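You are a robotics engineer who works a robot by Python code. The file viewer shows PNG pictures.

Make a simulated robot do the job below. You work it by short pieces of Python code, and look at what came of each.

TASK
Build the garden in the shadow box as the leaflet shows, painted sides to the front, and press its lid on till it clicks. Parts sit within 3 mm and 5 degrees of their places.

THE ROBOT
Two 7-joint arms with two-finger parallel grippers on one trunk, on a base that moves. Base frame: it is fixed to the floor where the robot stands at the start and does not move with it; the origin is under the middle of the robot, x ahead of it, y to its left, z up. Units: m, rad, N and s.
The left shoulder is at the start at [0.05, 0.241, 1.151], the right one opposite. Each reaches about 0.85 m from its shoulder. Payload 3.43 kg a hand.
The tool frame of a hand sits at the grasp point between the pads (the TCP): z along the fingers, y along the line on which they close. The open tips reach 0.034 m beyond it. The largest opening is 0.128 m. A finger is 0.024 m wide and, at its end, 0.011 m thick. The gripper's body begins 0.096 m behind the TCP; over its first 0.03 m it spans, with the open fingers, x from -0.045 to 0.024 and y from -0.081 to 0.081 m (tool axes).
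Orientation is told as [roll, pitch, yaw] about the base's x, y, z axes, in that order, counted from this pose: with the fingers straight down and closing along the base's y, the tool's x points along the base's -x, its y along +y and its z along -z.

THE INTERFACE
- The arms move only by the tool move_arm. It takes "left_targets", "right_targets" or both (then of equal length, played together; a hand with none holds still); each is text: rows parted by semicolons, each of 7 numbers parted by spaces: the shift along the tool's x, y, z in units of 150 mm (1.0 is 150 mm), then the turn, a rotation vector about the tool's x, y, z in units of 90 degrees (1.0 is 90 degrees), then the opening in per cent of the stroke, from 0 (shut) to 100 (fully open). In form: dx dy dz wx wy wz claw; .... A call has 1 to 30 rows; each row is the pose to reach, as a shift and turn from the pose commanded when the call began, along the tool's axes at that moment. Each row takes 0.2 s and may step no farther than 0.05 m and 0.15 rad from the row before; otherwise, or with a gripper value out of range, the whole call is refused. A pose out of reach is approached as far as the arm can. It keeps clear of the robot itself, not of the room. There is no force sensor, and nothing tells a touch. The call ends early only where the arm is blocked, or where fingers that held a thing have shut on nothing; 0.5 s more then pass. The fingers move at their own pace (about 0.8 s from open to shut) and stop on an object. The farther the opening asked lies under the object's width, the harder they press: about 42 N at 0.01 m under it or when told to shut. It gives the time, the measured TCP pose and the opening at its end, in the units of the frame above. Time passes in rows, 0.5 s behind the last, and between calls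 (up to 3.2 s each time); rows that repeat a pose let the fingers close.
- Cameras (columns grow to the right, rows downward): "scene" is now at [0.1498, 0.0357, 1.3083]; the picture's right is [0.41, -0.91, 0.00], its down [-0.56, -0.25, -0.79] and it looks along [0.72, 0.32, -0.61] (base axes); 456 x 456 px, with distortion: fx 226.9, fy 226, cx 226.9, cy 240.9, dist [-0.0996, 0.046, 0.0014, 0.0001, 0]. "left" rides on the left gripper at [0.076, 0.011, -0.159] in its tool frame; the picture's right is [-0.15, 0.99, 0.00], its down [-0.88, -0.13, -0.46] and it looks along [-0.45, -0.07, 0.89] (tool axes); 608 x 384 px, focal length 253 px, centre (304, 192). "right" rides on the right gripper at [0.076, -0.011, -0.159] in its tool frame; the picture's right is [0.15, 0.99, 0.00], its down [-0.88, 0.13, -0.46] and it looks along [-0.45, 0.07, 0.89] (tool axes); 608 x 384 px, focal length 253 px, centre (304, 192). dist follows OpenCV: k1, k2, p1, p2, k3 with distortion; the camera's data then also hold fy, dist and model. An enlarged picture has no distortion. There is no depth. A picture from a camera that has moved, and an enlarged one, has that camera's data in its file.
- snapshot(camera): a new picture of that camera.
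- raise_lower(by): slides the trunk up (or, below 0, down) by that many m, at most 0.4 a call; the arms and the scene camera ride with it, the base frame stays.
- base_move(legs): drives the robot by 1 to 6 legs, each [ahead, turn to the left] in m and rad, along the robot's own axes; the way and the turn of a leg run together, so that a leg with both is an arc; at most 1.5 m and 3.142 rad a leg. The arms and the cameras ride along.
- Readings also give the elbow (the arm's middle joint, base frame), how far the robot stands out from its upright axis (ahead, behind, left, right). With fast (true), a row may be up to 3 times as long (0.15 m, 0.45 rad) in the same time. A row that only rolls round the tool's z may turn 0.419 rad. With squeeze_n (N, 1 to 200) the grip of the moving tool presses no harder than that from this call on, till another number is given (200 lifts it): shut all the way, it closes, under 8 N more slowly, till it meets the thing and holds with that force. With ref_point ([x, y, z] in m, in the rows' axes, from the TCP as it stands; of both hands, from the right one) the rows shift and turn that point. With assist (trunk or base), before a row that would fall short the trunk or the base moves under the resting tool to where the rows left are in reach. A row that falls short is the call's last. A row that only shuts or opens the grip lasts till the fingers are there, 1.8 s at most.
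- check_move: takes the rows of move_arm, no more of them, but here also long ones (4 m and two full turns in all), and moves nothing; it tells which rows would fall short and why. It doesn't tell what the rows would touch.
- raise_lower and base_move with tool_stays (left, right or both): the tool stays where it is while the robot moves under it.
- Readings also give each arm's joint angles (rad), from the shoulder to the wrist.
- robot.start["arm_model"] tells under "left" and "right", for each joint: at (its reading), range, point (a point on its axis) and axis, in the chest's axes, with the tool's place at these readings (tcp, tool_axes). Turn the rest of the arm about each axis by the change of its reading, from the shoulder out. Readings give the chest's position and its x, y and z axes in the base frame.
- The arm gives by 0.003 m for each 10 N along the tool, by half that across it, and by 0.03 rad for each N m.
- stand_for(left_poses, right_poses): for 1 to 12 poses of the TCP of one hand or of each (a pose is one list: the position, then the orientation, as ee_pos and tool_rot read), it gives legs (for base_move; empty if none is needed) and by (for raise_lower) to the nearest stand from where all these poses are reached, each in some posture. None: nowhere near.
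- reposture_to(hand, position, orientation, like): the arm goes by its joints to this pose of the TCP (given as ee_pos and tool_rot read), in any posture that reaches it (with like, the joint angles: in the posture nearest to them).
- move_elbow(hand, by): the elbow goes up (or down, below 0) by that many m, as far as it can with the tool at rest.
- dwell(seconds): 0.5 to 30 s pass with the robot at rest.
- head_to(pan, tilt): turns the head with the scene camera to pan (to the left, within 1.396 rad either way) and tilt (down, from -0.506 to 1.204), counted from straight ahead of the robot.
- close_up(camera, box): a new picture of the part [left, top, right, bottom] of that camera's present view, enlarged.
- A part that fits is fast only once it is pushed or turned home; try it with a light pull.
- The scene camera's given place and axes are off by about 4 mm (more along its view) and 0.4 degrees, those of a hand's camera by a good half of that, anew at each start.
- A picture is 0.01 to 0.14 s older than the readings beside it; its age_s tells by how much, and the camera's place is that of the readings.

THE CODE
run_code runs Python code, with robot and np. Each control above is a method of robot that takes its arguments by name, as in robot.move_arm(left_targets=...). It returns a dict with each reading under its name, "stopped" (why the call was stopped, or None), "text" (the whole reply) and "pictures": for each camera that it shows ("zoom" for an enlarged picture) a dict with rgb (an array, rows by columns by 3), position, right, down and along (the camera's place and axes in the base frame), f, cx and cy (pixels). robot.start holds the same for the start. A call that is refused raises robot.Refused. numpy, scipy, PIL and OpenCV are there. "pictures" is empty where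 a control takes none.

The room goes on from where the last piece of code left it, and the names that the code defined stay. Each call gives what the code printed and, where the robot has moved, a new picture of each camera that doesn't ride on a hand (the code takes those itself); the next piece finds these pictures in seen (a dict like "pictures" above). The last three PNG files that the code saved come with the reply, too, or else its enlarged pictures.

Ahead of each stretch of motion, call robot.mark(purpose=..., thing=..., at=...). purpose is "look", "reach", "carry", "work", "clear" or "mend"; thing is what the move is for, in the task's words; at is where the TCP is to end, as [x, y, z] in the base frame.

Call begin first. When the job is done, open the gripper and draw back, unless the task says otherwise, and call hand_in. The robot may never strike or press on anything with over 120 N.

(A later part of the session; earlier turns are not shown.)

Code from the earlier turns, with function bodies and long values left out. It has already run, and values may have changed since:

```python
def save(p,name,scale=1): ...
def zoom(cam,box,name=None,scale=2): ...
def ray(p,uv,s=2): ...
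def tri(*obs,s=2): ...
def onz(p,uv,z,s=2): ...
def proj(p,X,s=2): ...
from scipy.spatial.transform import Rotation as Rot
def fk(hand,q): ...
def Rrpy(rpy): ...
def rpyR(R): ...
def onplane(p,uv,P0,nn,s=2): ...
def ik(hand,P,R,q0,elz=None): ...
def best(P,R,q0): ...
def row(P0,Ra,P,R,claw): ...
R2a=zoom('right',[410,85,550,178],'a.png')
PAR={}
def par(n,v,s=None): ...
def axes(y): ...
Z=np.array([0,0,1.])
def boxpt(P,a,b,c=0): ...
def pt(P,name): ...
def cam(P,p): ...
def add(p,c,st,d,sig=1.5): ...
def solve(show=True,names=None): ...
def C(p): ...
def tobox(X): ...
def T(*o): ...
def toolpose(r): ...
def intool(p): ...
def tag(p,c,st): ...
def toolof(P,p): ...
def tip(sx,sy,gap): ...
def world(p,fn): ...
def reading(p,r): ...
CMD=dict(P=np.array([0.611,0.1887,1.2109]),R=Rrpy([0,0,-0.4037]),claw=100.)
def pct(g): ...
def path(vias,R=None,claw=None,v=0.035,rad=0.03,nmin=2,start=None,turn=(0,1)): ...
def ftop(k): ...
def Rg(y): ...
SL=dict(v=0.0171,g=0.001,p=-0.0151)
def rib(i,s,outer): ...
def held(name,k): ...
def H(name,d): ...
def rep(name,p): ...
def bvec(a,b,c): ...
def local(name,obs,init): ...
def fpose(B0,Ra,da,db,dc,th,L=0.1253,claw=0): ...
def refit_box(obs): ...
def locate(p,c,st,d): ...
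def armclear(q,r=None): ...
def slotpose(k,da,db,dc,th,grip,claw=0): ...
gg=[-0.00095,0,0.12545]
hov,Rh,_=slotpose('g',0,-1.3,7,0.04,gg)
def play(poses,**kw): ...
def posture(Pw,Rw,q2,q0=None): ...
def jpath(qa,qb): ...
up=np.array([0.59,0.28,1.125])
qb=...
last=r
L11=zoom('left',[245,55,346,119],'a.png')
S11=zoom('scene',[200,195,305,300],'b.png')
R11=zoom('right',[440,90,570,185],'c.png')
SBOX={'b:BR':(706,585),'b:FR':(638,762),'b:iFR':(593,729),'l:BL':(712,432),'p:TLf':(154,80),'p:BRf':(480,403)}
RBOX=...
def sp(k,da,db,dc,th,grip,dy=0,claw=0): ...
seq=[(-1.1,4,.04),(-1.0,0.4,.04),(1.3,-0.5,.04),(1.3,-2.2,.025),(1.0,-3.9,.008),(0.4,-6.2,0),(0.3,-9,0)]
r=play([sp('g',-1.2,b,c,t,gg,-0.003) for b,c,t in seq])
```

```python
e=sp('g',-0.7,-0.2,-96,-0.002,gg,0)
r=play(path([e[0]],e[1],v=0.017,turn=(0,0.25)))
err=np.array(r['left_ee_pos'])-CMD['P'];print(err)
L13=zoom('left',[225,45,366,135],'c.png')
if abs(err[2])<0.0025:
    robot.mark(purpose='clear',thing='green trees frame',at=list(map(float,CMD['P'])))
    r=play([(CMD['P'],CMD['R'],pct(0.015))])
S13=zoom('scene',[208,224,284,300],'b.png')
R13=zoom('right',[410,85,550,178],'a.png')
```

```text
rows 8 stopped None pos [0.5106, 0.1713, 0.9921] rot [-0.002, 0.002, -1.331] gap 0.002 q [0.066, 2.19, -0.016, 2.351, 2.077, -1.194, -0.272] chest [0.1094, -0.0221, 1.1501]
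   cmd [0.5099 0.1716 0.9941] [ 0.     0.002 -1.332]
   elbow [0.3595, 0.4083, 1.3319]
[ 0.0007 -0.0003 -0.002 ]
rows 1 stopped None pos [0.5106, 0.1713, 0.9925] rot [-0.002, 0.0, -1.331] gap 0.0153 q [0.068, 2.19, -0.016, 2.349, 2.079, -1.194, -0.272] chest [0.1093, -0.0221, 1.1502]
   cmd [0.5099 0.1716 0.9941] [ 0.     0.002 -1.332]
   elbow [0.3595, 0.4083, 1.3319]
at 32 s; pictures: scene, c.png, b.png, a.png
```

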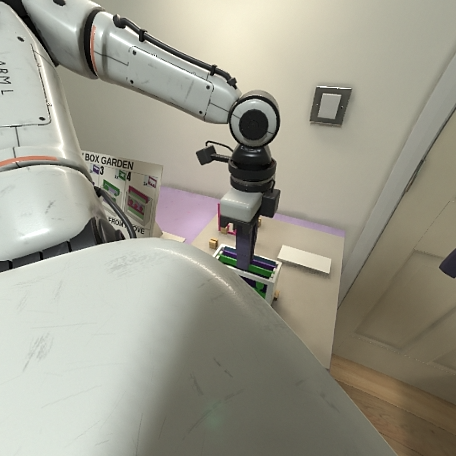

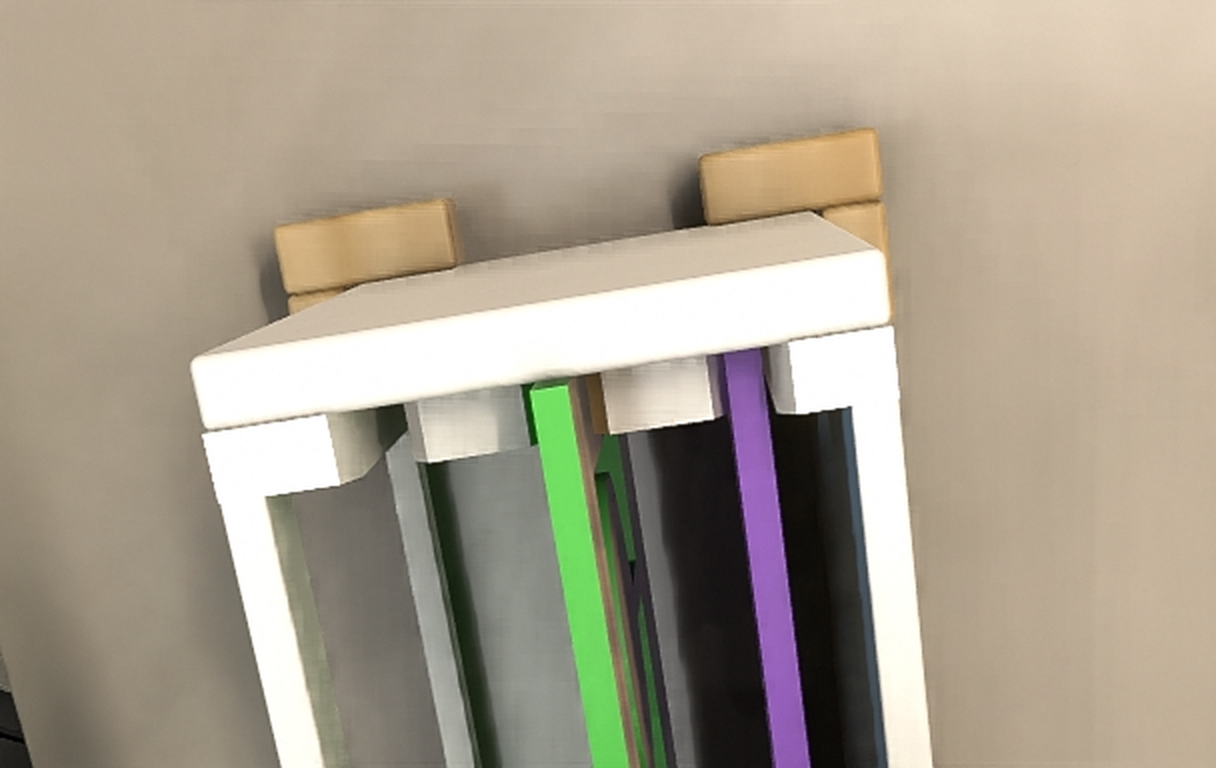

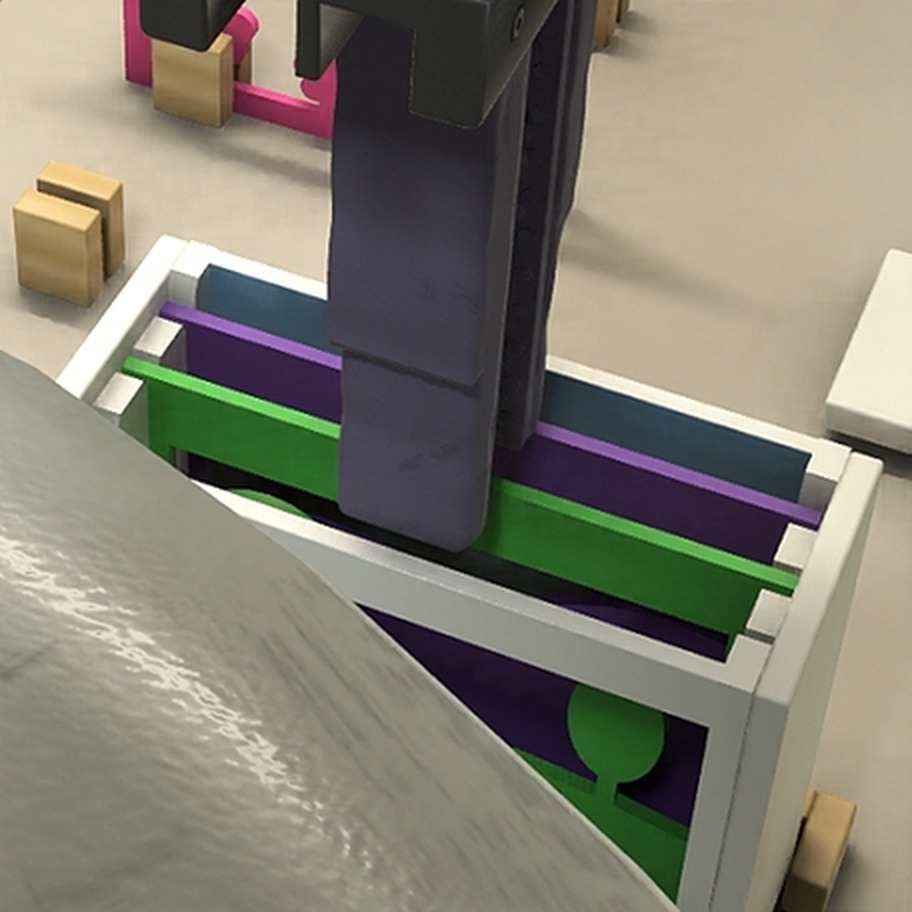

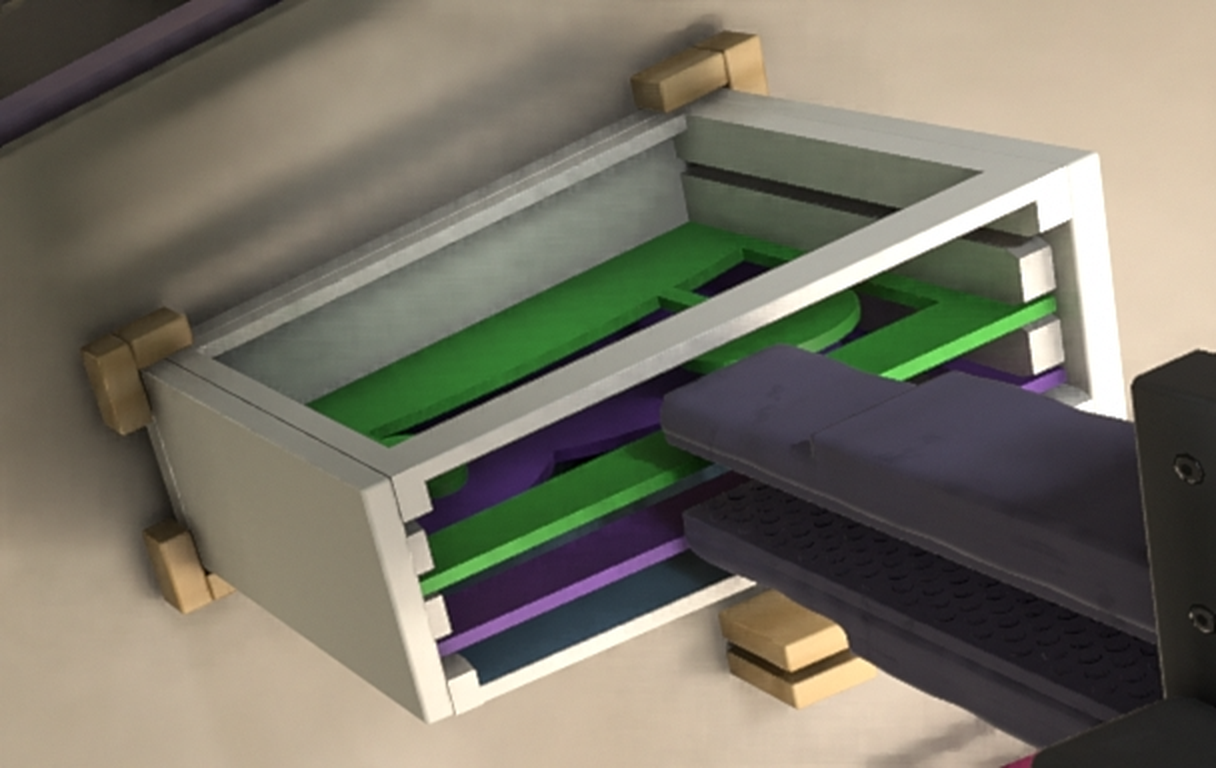

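```python
def sim(q,poses):
    c=np.array(last['chest position']);Rc=np.array(last['chest axes']).T;q=np.array(q,float);out=[]
    for Pw,Rw,_ in poses:
        P=Rc.T@(Pw-c);R=Rc.T@Rw
        def e(q):
            p,Rq,_=fk('left',q);return np.r_[P-p,Rot.from_matrix(R@Rq.T).as_rotvec()]
        for it in range(8):
            e0=e(q);J=np.stack([(e0-e(q+1e-5*np.eye(7)[i]))/1e-5 for i in range(7)],1);q=q+0.6*np.linalg.pinv(J)@e0
        out.append(q.copy())
    return out
P=np.array([0.526,0.1737,1.0003]);g=ftop('g')+Z*0.027
t=sim([-0.134,1.829,0.354,2.286,1.901,-1.569,-0.15],path([[P[0],P[1],1.028],[g[0],g[1],1.028],g],start=(P,Rg(.24),0)));print('test',t[-1].round(2))
P=CMD['P'];g=ftop('p')+Z*0.0275
ps=path([[P[0],P[1],1.028],[g[0],g[1],1.028],g],Rg(PAR['fp'][2]),pct(0.022),v=0.038,rad=[0.018,0.028],turn=(0.15,0.7))
t=sim(last['left_joint angles'],ps)
for x,q in zip(ps,t): print(x[0],q.round(2),armclear(q))
h2=slotpose('p',0,-1.3,7,0.04,gg)
p2=path([[g[0],g[1],1.12],[*h2[0][:2],1.12],h2[0]],start=(g,Rg(.24),0),rad=[0.07,0.03]);t2=sim(t[-1],p2)
for x,q in zip(p2,t2): print(x[0],q.round(2),armclear(q))
```

```text
test [ 0.    1.3   0.43  1.95  1.45 -2.06 -0.64]
[0.5099 0.1716 0.9997] [ 0.08  2.2  -0.01  2.34  2.1  -1.21 -0.28] (array([0.354, 0.409, 1.332]), np.float64(0.251))
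[0.5103 0.1719 1.0152] [ 0.11  2.2   0.01  2.32  2.14 -1.25 -0.3 ] (array([0.348, 0.41 , 1.335]), np.float64(0.259))
[0.5231 0.1829 1.028 ] [ 0.14  2.19 -0.    2.26  2.16 -1.31 -0.36] (array([0.344, 0.414, 1.332]), np.float64(0.257))
[0.5453 0.202  1.028 ] [ 0.15  2.17 -0.05  2.18  2.13 -1.33 -0.45] (array([0.346, 0.419, 1.324]), np.float64(0.243))
[0.5706 0.2237 1.028 ] [ 0.13  2.14 -0.09  2.08  2.1  -1.36 -0.54] (array([0.351, 0.422, 1.317]), np.float64(0.229))
[0.5973 0.2466 1.028 ] [ 0.1   2.11 -0.1   1.97  2.08 -1.39 -0.63] (array([0.359, 0.424, 1.31 ]), np.float64(0.215))
[0.624  0.2695 1.028 ] [ 0.04  2.09 -0.08  1.84  2.07 -1.41 -0.73] (array([0.369, 0.423, 1.303]), np.float64(0.204))
[0.6492 0.2912 1.028 ] [-0.03  2.08 -0.05  1.71  2.06 -1.42 -0.82] (array([0.38 , 0.42 , 1.298]), np.float64(0.195))
[0.6702 0.3091 1.021 ] [-0.12  2.06 -0.01  1.61  2.06 -1.42 -0.9 ] (array([0.392, 0.417, 1.293]), np.float64(0.186))
[0.6756 0.3138 0.9994] [-0.16  2.04 -0.02  1.6   2.03 -1.38 -0.91] (array([0.398, 0.418, 1.284]), np.float64(0.171))
[0.6756 0.3138 0.984 ] [-0.18  2.02 -0.03  1.61  2.02 -1.35 -0.9 ] (array([0.4  , 0.42 , 1.279]), np.float64(0.161))
[0.6756 0.3138 0.9784] [-0.19  2.02 -0.03  1.61  2.01 -1.33 -0.9 ] (array([0.401, 0.42 , 1.277]), np.float64(0.157))
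[0.6756 0.3138 0.9824] [-0.19  2.02 -0.03  1.61  2.01 -1.34 -0.9 ] (array([0.401, 0.42 , 1.278]), np.float64(0.16))
[0.6756 0.3138 0.9938] [-0.17  2.03 -0.02  1.6   2.03 -1.37 -0.91] (array([0.399, 0.419, 1.282]), np.float64(0.167))
[0.6756 0.3138 1.0115] [-0.15  2.05 -0.01  1.59  2.05 -1.4  -0.92] (array([0.396, 0.417, 1.288]), np.float64(0.179))
[0.6756 0.3138 1.0345] [-0.13  2.08  0.01  1.56  2.08 -1.45 -0.93] (array([0.393, 0.414, 1.297]), np.float64(0.194))
[0.6751 0.3134 1.0617] [-0.12  2.11  0.04  1.52  2.11 -1.51 -0.95] (array([0.39 , 0.409, 1.306]), np.float64(0.212))
[0.6686 0.3083 1.0907] [-0.09  2.15  0.06  1.51  2.15 -1.57 -0.95] (array([0.384, 0.405, 1.318]), np.float64(0.232))
[0.6503 0.2941 1.1125] [-0.02  2.18  0.06  1.56  2.18 -1.6  -0.9 ] (array([0.372, 0.405, 1.327]), np.float64(0.25))
[0.6248 0.2741 1.1197] [ 0.06  2.19  0.05  1.68  2.2  -1.61 -0.81] (array([0.357, 0.408, 1.332]), np.float64(0.261))
[0.5984 0.2535 1.12  ] [ 0.14  2.2   0.04  1.8   2.22 -1.6  -0.72] (array([0.344, 0.412, 1.334]), np.float64(0.27))
[0.5728 0.2335 1.12  ] [ 0.19  2.22  0.04  1.9   2.26 -1.59 -0.64] (array([0.332, 0.413, 1.338]), np.float64(0.28))
[0.5489 0.2149 1.12  ] [ 0.23  2.24  0.06  1.99  2.29 -1.57 -0.56] (array([0.323, 0.413, 1.343]), np.float64(0.291))
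[0.5274 0.1981 1.12  ] [ 0.25  2.26  0.09  2.07  2.34 -1.55 -0.5 ] (array([0.315, 0.411, 1.348]), np.float64(0.302))
[0.5093 0.184  1.1192] [ 0.27  2.28  0.12  2.13  2.37 -1.53 -0.44] (array([0.309, 0.408, 1.352]), np.float64(0.311))
[0.4971 0.1745 1.1116] [ 0.27  2.29  0.13  2.19  2.39 -1.5  -0.4 ] (array([0.307, 0.407, 1.354]), np.float64(0.314))
[0.4941 0.1721 1.101 ] [ 0.27  2.29  0.12  2.22  2.37 -1.47 -0.38] (array([0.309, 0.408, 1.353]), np.float64(0.311))
[0.494 0.172 1.097] [ 0.27  2.28  0.11  2.23  2.37 -1.46 -0.38] (array([0.309, 0.409, 1.352]), np.float64(0.309))
at 32 s; pictures: none, as the robot has not moved
```

```python
robot.mark(purpose='reach',thing='pink flowers frame',at=list(map(float,g)))
r=play(ps)
L14=zoom('left',[200,55,420,245],'a.png')
S14=zoom('scene',[200,180,276,256],'b.png')
```

```text
rows 12 stopped None pos [0.6761, 0.3128, 0.978] rot [0.0, -0.001, -1.33] gap 0.0229 q [-0.194, 2.004, -0.019, 1.616, 1.997, -1.339, -0.894] chest [0.1105, -0.0214, 1.1486]
   cmd [0.6756 0.3138 0.9784] [ 0.      0.     -1.3304]
   elbow [0.4014, 0.4225, 1.2749]
at 35 s; pictures: scene, a.png, b.png
```

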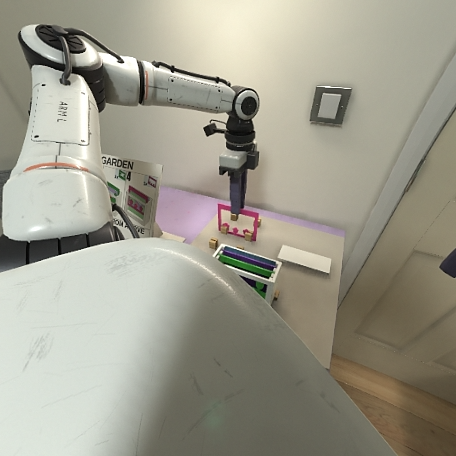

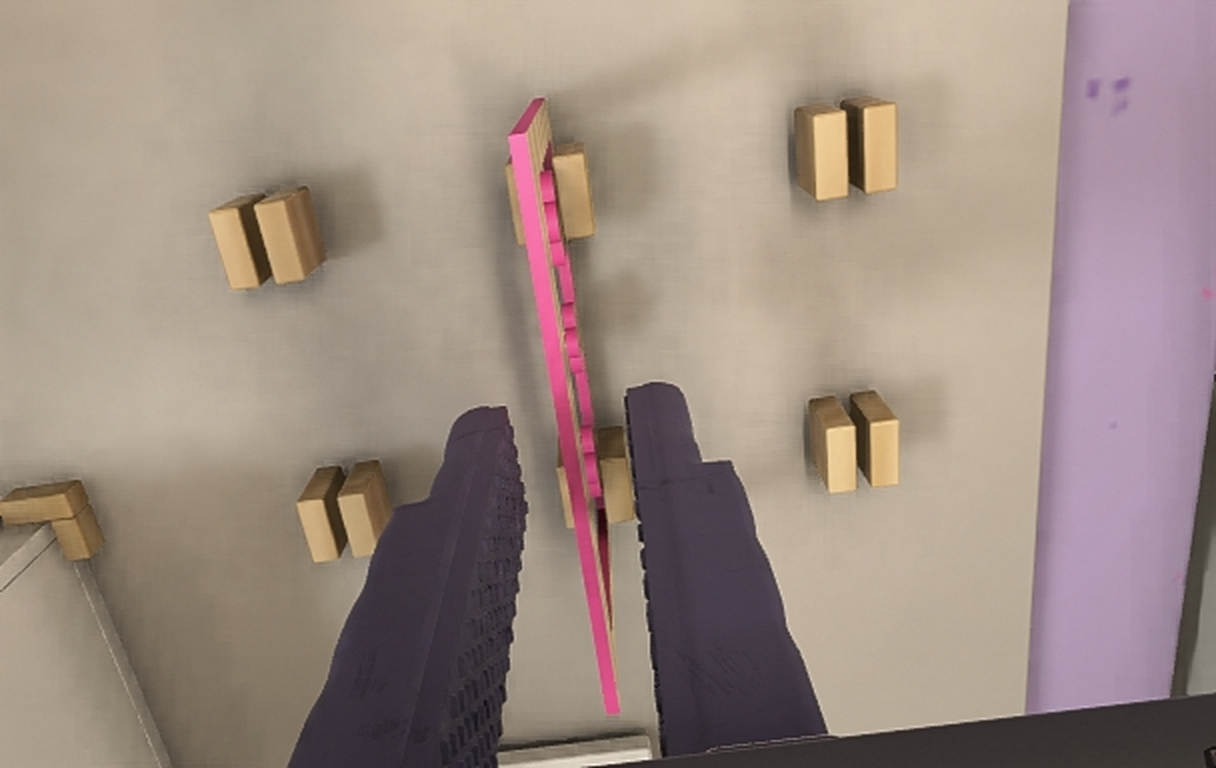

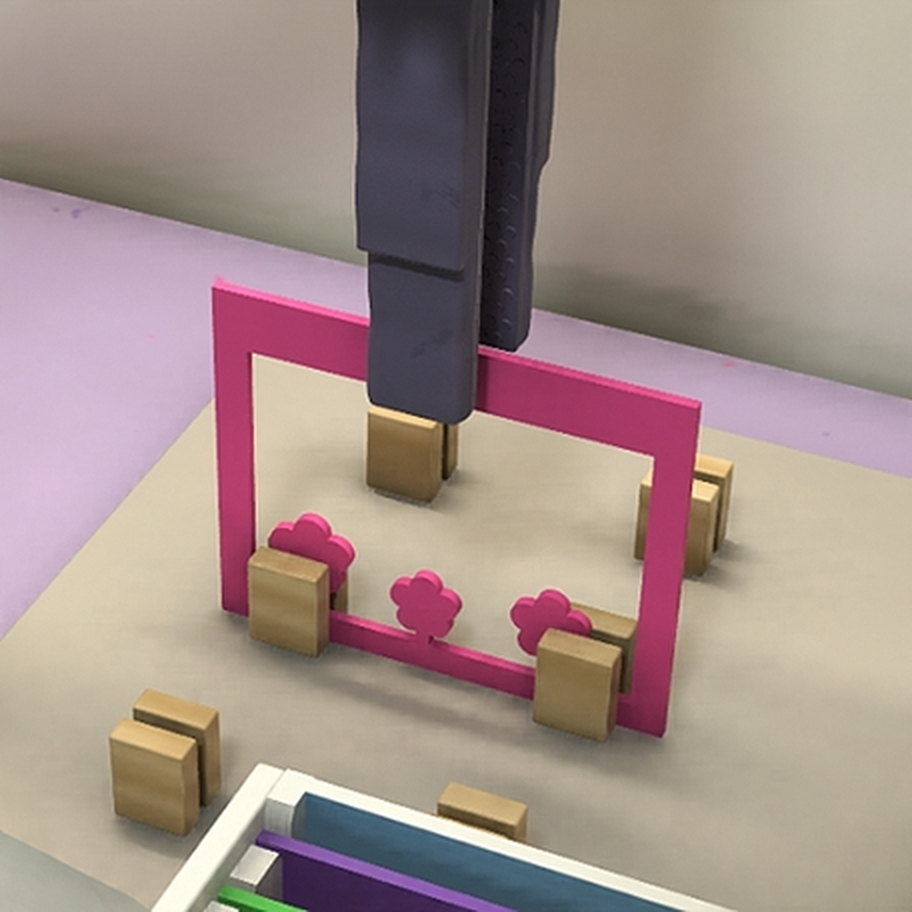

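```python
locate(L14,'left','L14',{'p:TLf':(508,137),'p:TLb':(526,134),'p:TRf':(607,715),'p:TRb':(619,714),'p:BLf':(533,99),'p:BLb':(545,97)})
a,R=toolof(PAR,L14);print(a,rpyR(R))
cs={k:R.T@(pt(PAR,'p:'+k)-a) for k in ['TLf','TLb','TRf','TRb','BLf','BRf']}
for k,v in cs.items(): print(k,v*1000)
gp=(cs['BLf']+cs['BRf'])/2;gp[1]=0;top=(cs['TLf']+cs['TRb'])/2
assert abs(top[1])<0.0012 and top[2]<0.0285
hov,Rh,_=slotpose('p',-0.6,-1.2,7,0.04,gp)
P=CMD['P']
r=play([(CMD['P'],CMD['R'],0)],squeeze_n=30)
assert 0.001<r['left_finger_gap']<0.004
ps=path([[P[0],P[1],1.12],[hov[0],hov[1],1.12],hov],Rh,0,v=0.038,rad=[0.06,0.03],turn=(0.4,0.95))
robot.mark(purpose='carry',thing='pink flowers frame',at=list(map(float,boxpt(PAR,SL['p'],0,0.036))))
r=play(ps)
L15=zoom('left',[255,55,356,119],'a.png')
S15=zoom('scene',[200,200,305,305],'b.png')
R15=zoom('right',[440,90,570,185],'c.png')
```

```text
res 0.9
[0.6763 0.3138 0.9773] [ 0.0007 -0.0015 -1.3298]
TLf [62.1674 -2.1456 26.3592]
TLb [62.1658  0.8092 26.3612]
TRf [-61.8531  -2.2159  26.5439]
TRb [-61.8547   0.7389  26.5459]
BLf [ 62.316   -2.0212 126.1122]
BRf [-61.7045  -2.0915 126.297 ]
rows 1 stopped None pos [0.6761, 0.3127, 0.9779] rot [0.002, -0.001, -1.33] gap 0.0017 q [-0.194, 2.004, -0.019, 1.616, 1.997, -1.339, -0.894] chest [0.1105, -0.0214, 1.1486]
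   cmd [0.6756 0.3138 0.9784] [ 0.      0.     -1.3304]
   elbow [0.4012, 0.4237, 1.272]
rows 15 stopped None pos [0.4941, 0.1716, 1.0984] rot [-0.004, -0.041, -1.337] gap 0.0018 q [0.316, 2.248, 0.082, 2.238, 2.361, -1.456, -0.382] chest [0.1091, -0.0221, 1.1512]
   cmd [0.4937 0.1708 1.0978] [ 0.    -0.04  -1.332]
   elbow [0.3066, 0.4212, 1.3404]
at 40 s; pictures: scene, a.png, b.png, c.png
```

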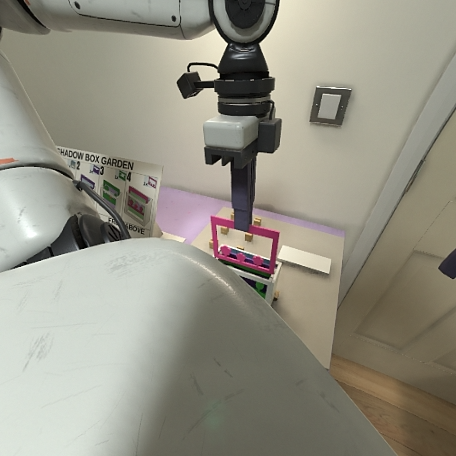

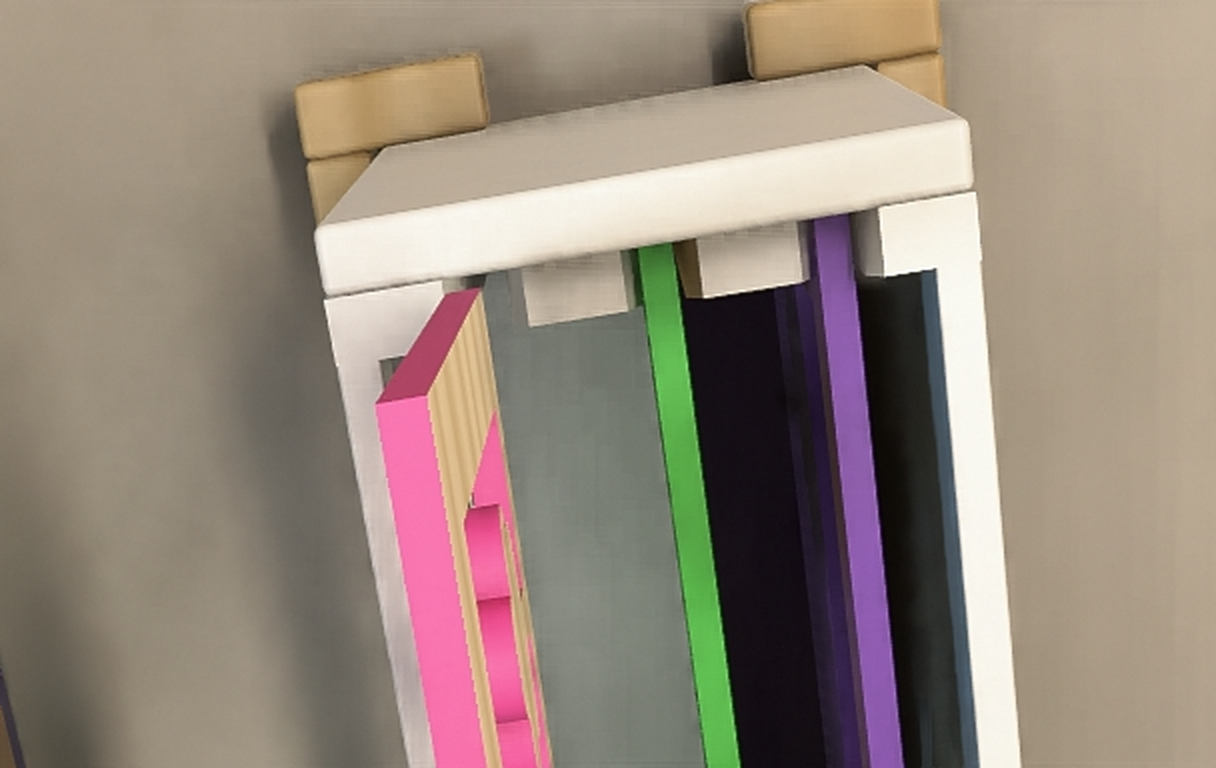

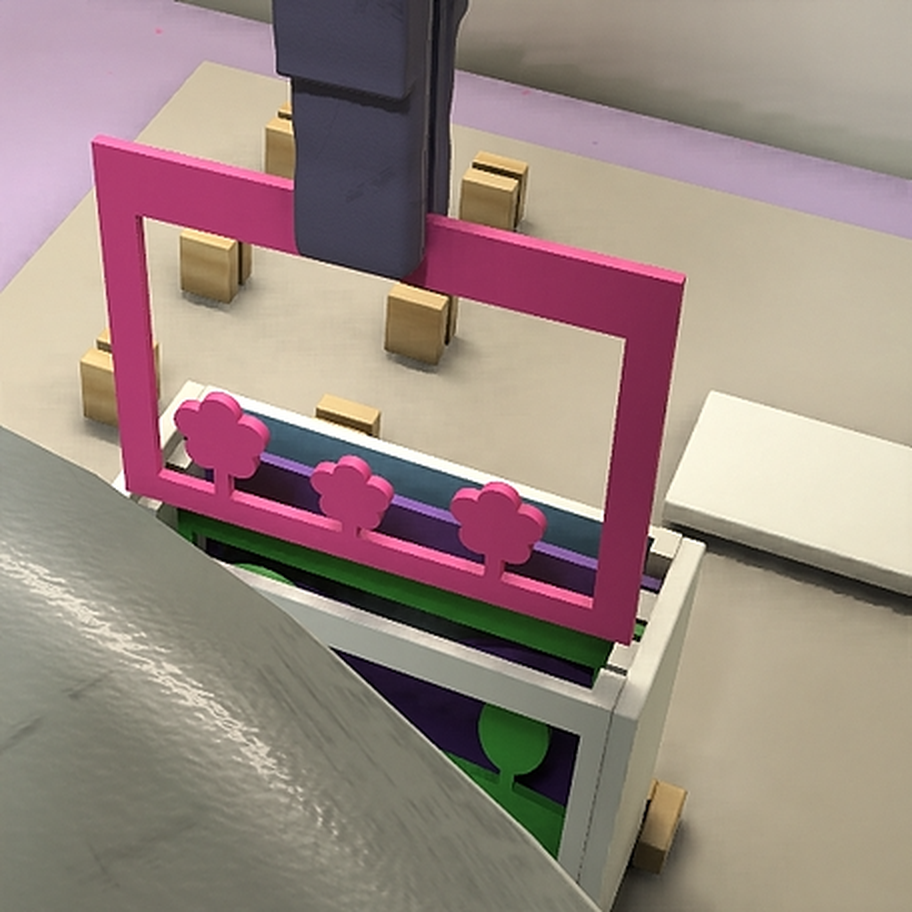

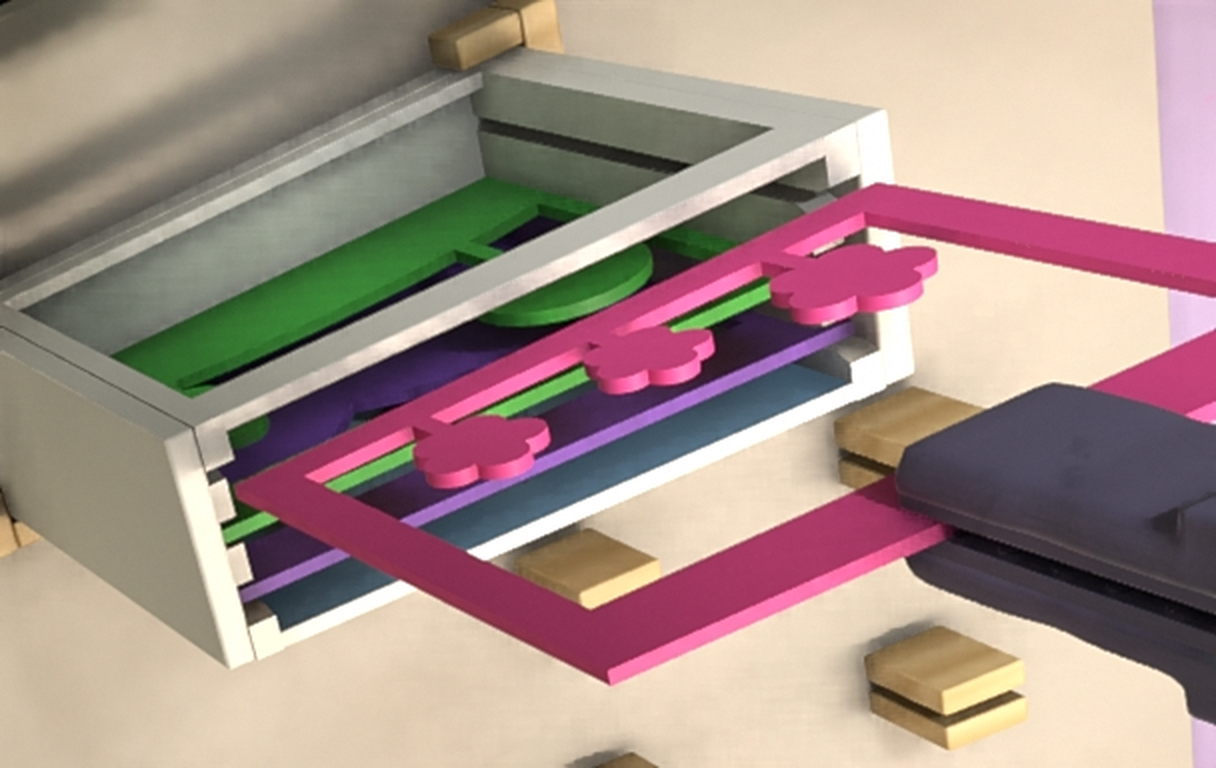

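```python
SBOX={'b:BR':(706,543),'b:FR':(637,721),'b:iFR':(592,687),'l:BL':(712,390),'b:BL':(188,381)}
RBOX={'b:FR':(165,441),'b:BR':(229,669),'b:FL':(886,109),'b:iFR':(227,431),'b:iFL':(824,158),rib(0,-1,0):(233,459),rib(0,-1,1):(206,471),rib(0,1,0):(828,186),rib(0,1,1):(859,174),'b:BL':(915,372),'b:iBL':(851,382),'b:iBR':(280,631)}
local('hp',[(L15,'left','L15',{'TLf':(375,404),'TLb':(426,395),'BLf':(447,294),'BLb':(480,289),'b:FL':(313,227),'b:BL':(968,117),'b:iFL':(380,359),'b:iBL':(935,268),rib(0,1,1):(441,280),rib(1,1,1):(878,207),rib(1,1,0):(883,276)}),
 (S15,'scene','S15',{**SBOX,'TLf':(92,141),'TRf':(683,283),'BLf':(127,493),'BRf':(629,646)}),(R15,'right','R15',{**RBOX,'BLf':(875,182),'BRf':(236,487),'TRf':(608,668),'TRb':(611,686)})],[-0.015,0,0.007,-0.045,0,0])
rep('hp',L15)
```

```text
hp [-16.556   -0.1766   7.5153 -41.9491   5.0898  -2.0682] max res 2.2
BLf [-17.9  61.8   4.9]
BLb [-15.   61.8   4.9]
BRf [-18.2 -62.1  10.1]
BRb [-15.2 -62.1  10.1]
TLf [-17.4  66.  104.6]
TRf [-17.6 -57.9 109.8]
tool [-15.9   4.9 133.3] [-0.0044 -0.0423 -1.3343] cmd [-15.7   3.5 133.1] [ 0.    -0.04  -1.332]
at 40 s; pictures: none, as the robot has not moved
```

```python
seq=[(-2.2,4,.04),(-2.1,0.0,.04),(0.7,-0.9,.04),(0.7,-2.6,.025),(0.4,-4.3,.008),(-0.2,-6.6,0),(-0.4,-9.4,0)]
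r=play([sp('p',0.8,b,c,t,gp,0.001) for b,c,t in seq])
L16=zoom('left',[255,55,356,119],'a.png')
S16=zoom('scene',[200,200,305,305],'b.png')
R16=zoom('right',[440,90,570,185],'c.png')
```

```text
rows 7 stopped None pos [0.4959, 0.1672, 1.0817] rot [0.001, -0.001, -1.332] gap 0.0018 q [0.234, 2.271, 0.108, 2.258, 2.332, -1.41, -0.351] chest [0.1092, -0.022, 1.1512]
   cmd [0.496  0.167  1.0815] [ 0.     0.    -1.331]
   elbow [0.3182, 0.4078, 1.3535]
at 41 s; pictures: scene, a.png, b.png, c.png
```

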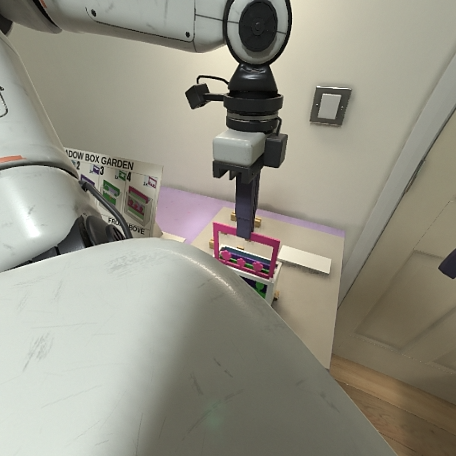

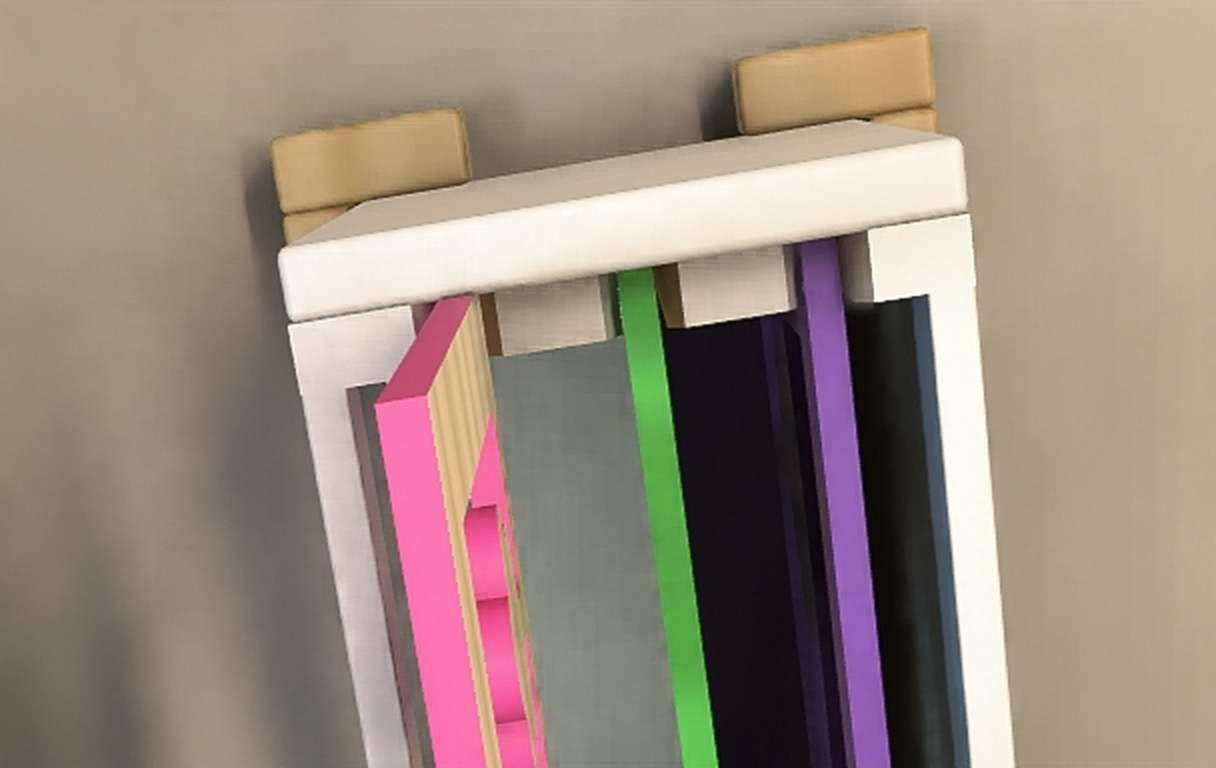

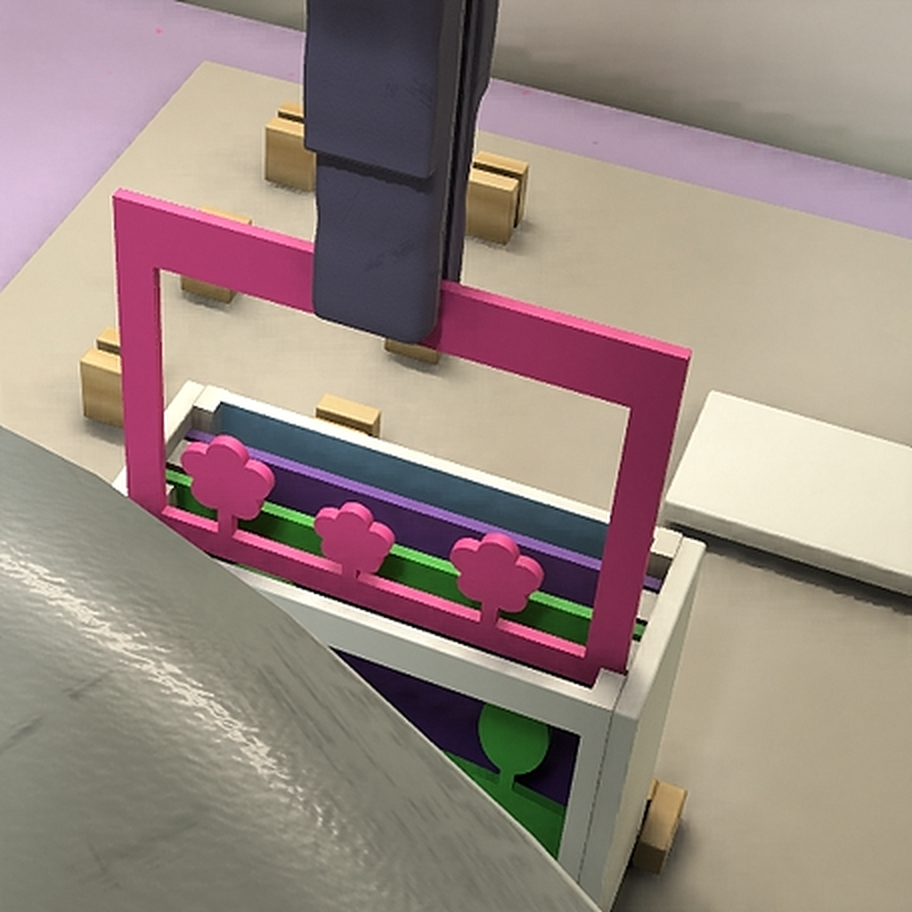

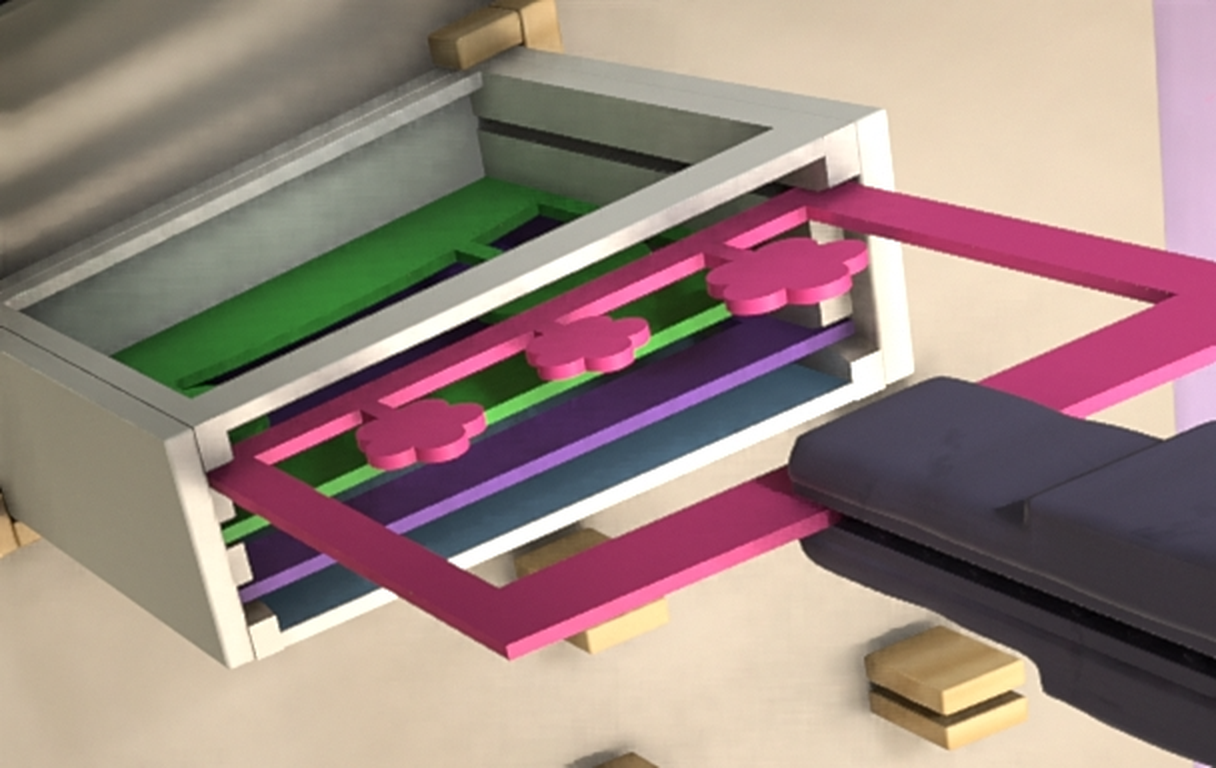

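```python
e=sp('p',0.2,-0.4,-90,-0.001,gp,0)
r=play(path([e[0]],e[1],v=0.017,turn=(0,0.25)))
err=np.array(r['left_ee_pos'])-CMD['P'];print(err)
if abs(err[2])<0.0025:
    robot.mark(purpose='clear',thing='pink flowers frame',at=list(map(float,CMD['P'])))
    r=play([(CMD['P'],CMD['R'],pct(0.02))])
L17=zoom('left',[240,55,540,245],'c.png')
S17=zoom('scene',[208,224,284,300],'b.png')
R17=zoom('right',[410,85,550,178],'a.png')
```

```text
rows 8 stopped None pos [0.4958, 0.1649, 1.0009] rot [0.001, -0.001, -1.332] gap 0.0018 q [0.105, 2.222, -0.007, 2.395, 2.117, -1.185, -0.253] chest [0.1091, -0.022, 1.1512]
   cmd [0.4955 0.1668 1.0009] [ 0.     0.001 -1.332]
   elbow [0.3473, 0.4063, 1.3399]
[ 0.0003 -0.0019  0.    ]
rows 1 stopped None pos [0.4957, 0.1649, 1.0008] rot [0.001, -0.001, -1.332] gap 0.0199 q [0.105, 2.222, -0.007, 2.395, 2.117, -1.185, -0.253] chest [0.1091, -0.022, 1.1512]
   cmd [0.4955 0.1668 1.0009] [ 0.     0.001 -1.332]
   elbow [0.3473, 0.4063, 1.3399]
at 44 s; pictures: scene, c.png, b.png, a.png
```

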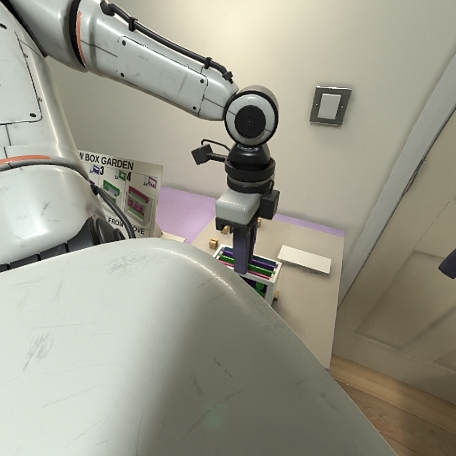

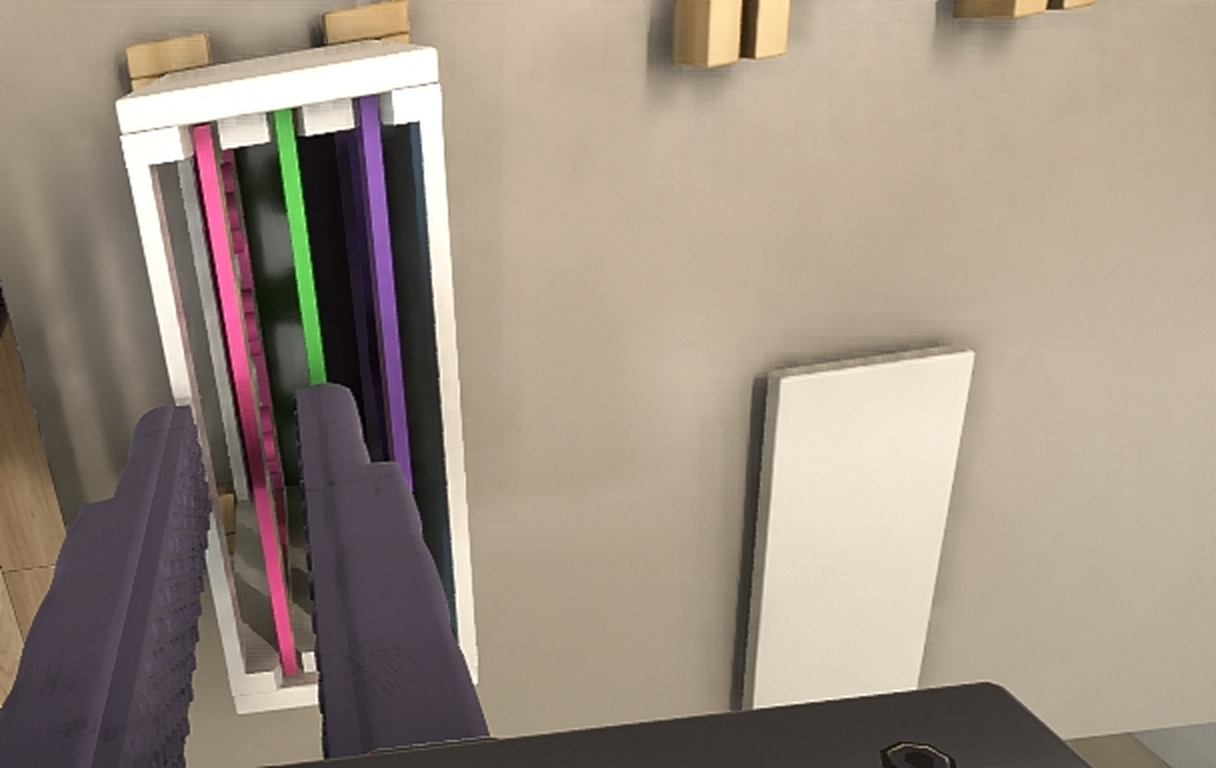

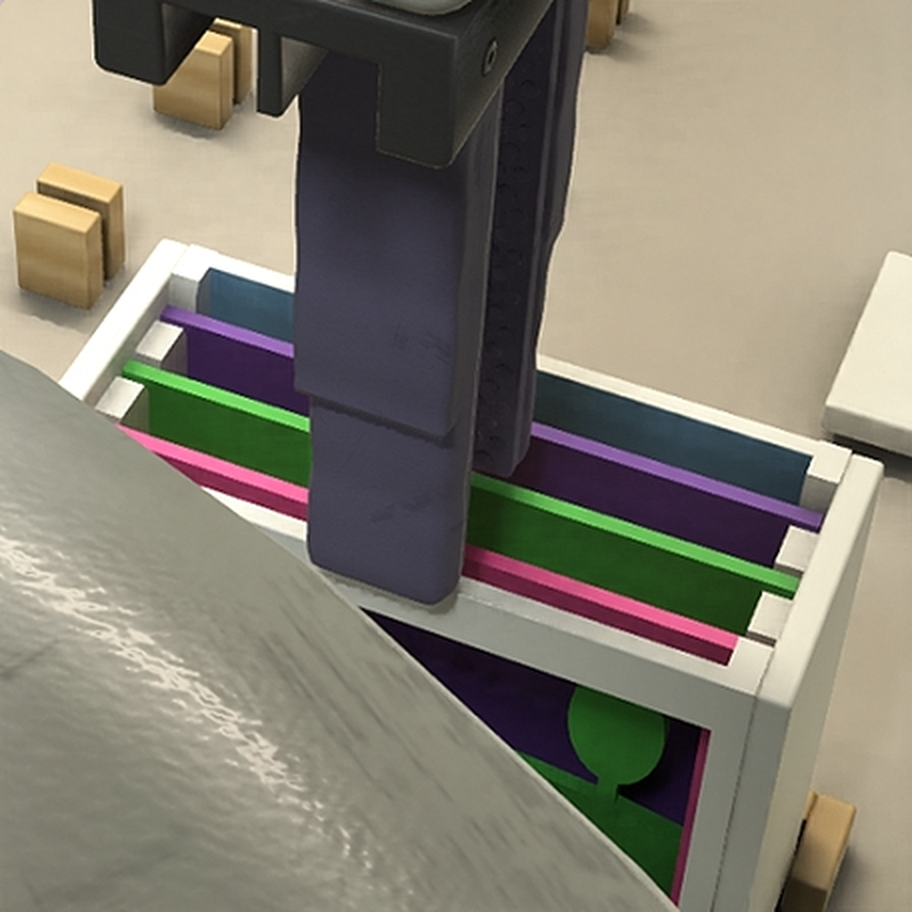

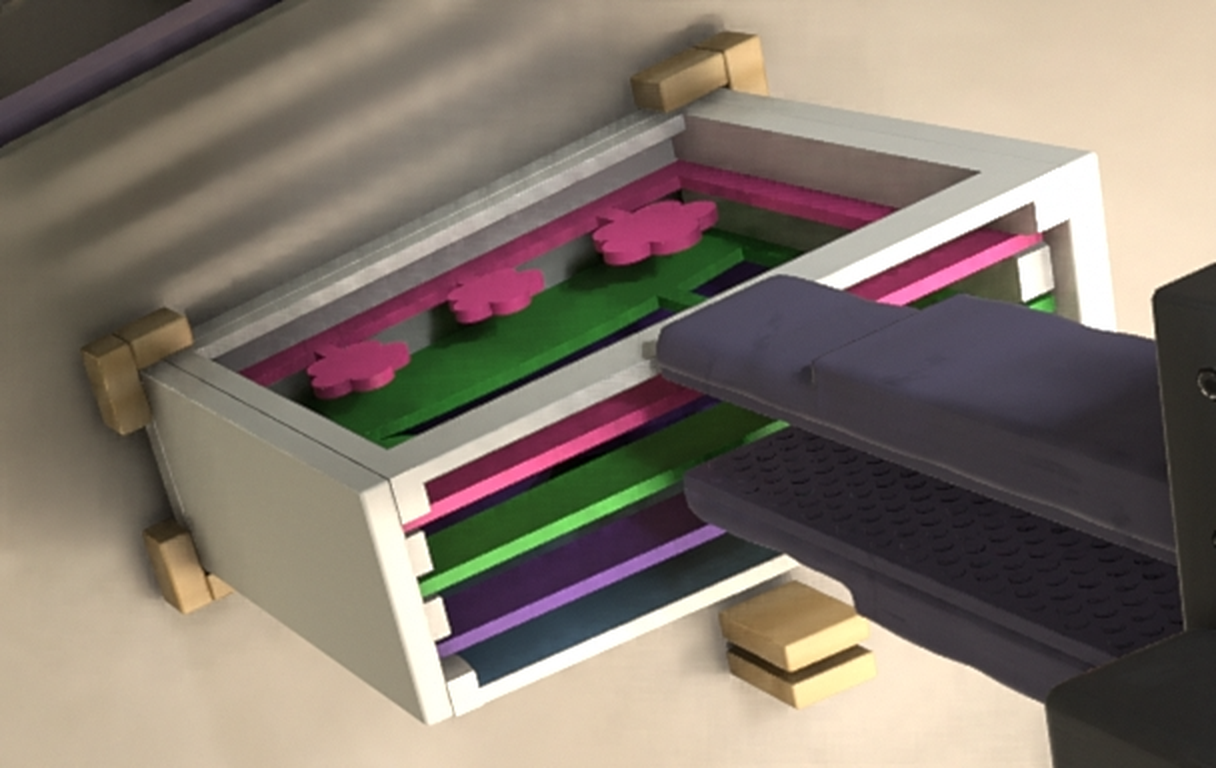

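```python
S18=zoom('scene',[266,222,342,298],'a.png')
L18=zoom('left',[410,130,511,194],'b.png')
refit_box([(R2a,{'b:FR':(360,492),'b:BR':(427,725),'b:FL':(1095,152),'b:iFR':(424,483),'b:iBR':(479,686),'b:iFL':(1033,200)})])
P=CMD['P'];lt=PAR['lid'][:3];g=lt+Z*(0.034+0.012)
ps=path([[P[0],P[1],1.03],[g[0],g[1],1.03],g],Rg(PAR['lid'][3]),pct(0.082),v=0.038,rad=[0.02,0.08],turn=(0.1,0.7))
t=sim(last['left_joint angles'],ps+[(g-Z*0.02,ps[-1][1],0)])
for x,q in zip(ps+[(g-Z*0.02,)],t): print(x[0],q.round(2),armclear(q))
print(robot.check_move(left_targets=';'.join(row(CMD['P'],CMD['R'],*x) for x in ps+[(g-Z*0.02,ps[-1][1],60)]))['text'])
```

```text
box shift [-0.2 -0.5  0. ] 0.0007093368085854736 1.1253610023551346
[0.4955 0.1668 1.0064] [ 0.12  2.22 -0.    2.39  2.13 -1.2  -0.26] (array([0.345, 0.407, 1.341]), np.float64(0.264))
[0.4978 0.1661 1.0214] [ 0.14  2.23  0.03  2.36  2.18 -1.24 -0.28] (array([0.34 , 0.407, 1.343]), np.float64(0.271))
[0.5172 0.1601 1.03  ] [ 0.06  2.25  0.09  2.28  2.2  -1.25 -0.31] (array([0.352, 0.397, 1.348]), np.float64(0.274))
[0.5455 0.1514 1.03  ] [-0.07  2.28  0.16  2.18  2.21 -1.24 -0.35] (array([0.373, 0.382, 1.353]), np.float64(0.274))
[0.5782 0.1414 1.03  ] [-0.2   2.31  0.23  2.05  2.22 -1.23 -0.4 ] (array([0.396, 0.363, 1.356]), np.float64(0.276))
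[0.6134 0.1306 1.03  ] [-0.34  2.36  0.29  1.91  2.25 -1.22 -0.45] (array([0.419, 0.341, 1.356]), np.float64(0.279))
[0.6493 0.1196 1.0275] [-0.47  2.41  0.35  1.76  2.28 -1.23 -0.52] (array([0.442, 0.318, 1.353]), np.float64(0.283))
[0.6805 0.1101 1.0115] [-0.6   2.45  0.39  1.63  2.29 -1.21 -0.57] (array([0.465, 0.297, 1.342]), np.float64(0.279))
[0.697  0.105  0.9826] [-0.7   2.47  0.4   1.58  2.28 -1.15 -0.58] (array([0.482, 0.284, 1.329]), np.float64(0.272))
[0.7012 0.1037 0.9534] [-0.76  2.47  0.4   1.57  2.27 -1.09 -0.58] (array([0.493, 0.278, 1.318]), np.float64(0.264))
[0.7013 0.1037 0.93  ] [-0.81  2.48  0.39  1.58  2.25 -1.03 -0.57] (array([0.5  , 0.275, 1.309]), np.float64(0.258))
[0.7013 0.1037 0.9146] [-0.84  2.48  0.38  1.58  2.24 -1.   -0.56] (array([0.505, 0.273, 1.303]), np.float64(0.254))
[0.7013 0.1037 0.9091] [-0.85  2.48  0.38  1.58  2.23 -0.99 -0.56] (array([0.506, 0.272, 1.301]), np.float64(0.253))
[0.7013 0.1037 0.8891] [-0.9   2.48  0.38  1.58  2.22 -0.94 -0.55] (array([0.513, 0.268, 1.292]), np.float64(0.248))
every row is in reach
at 44 s; pictures: scene, a.png, b.png
```

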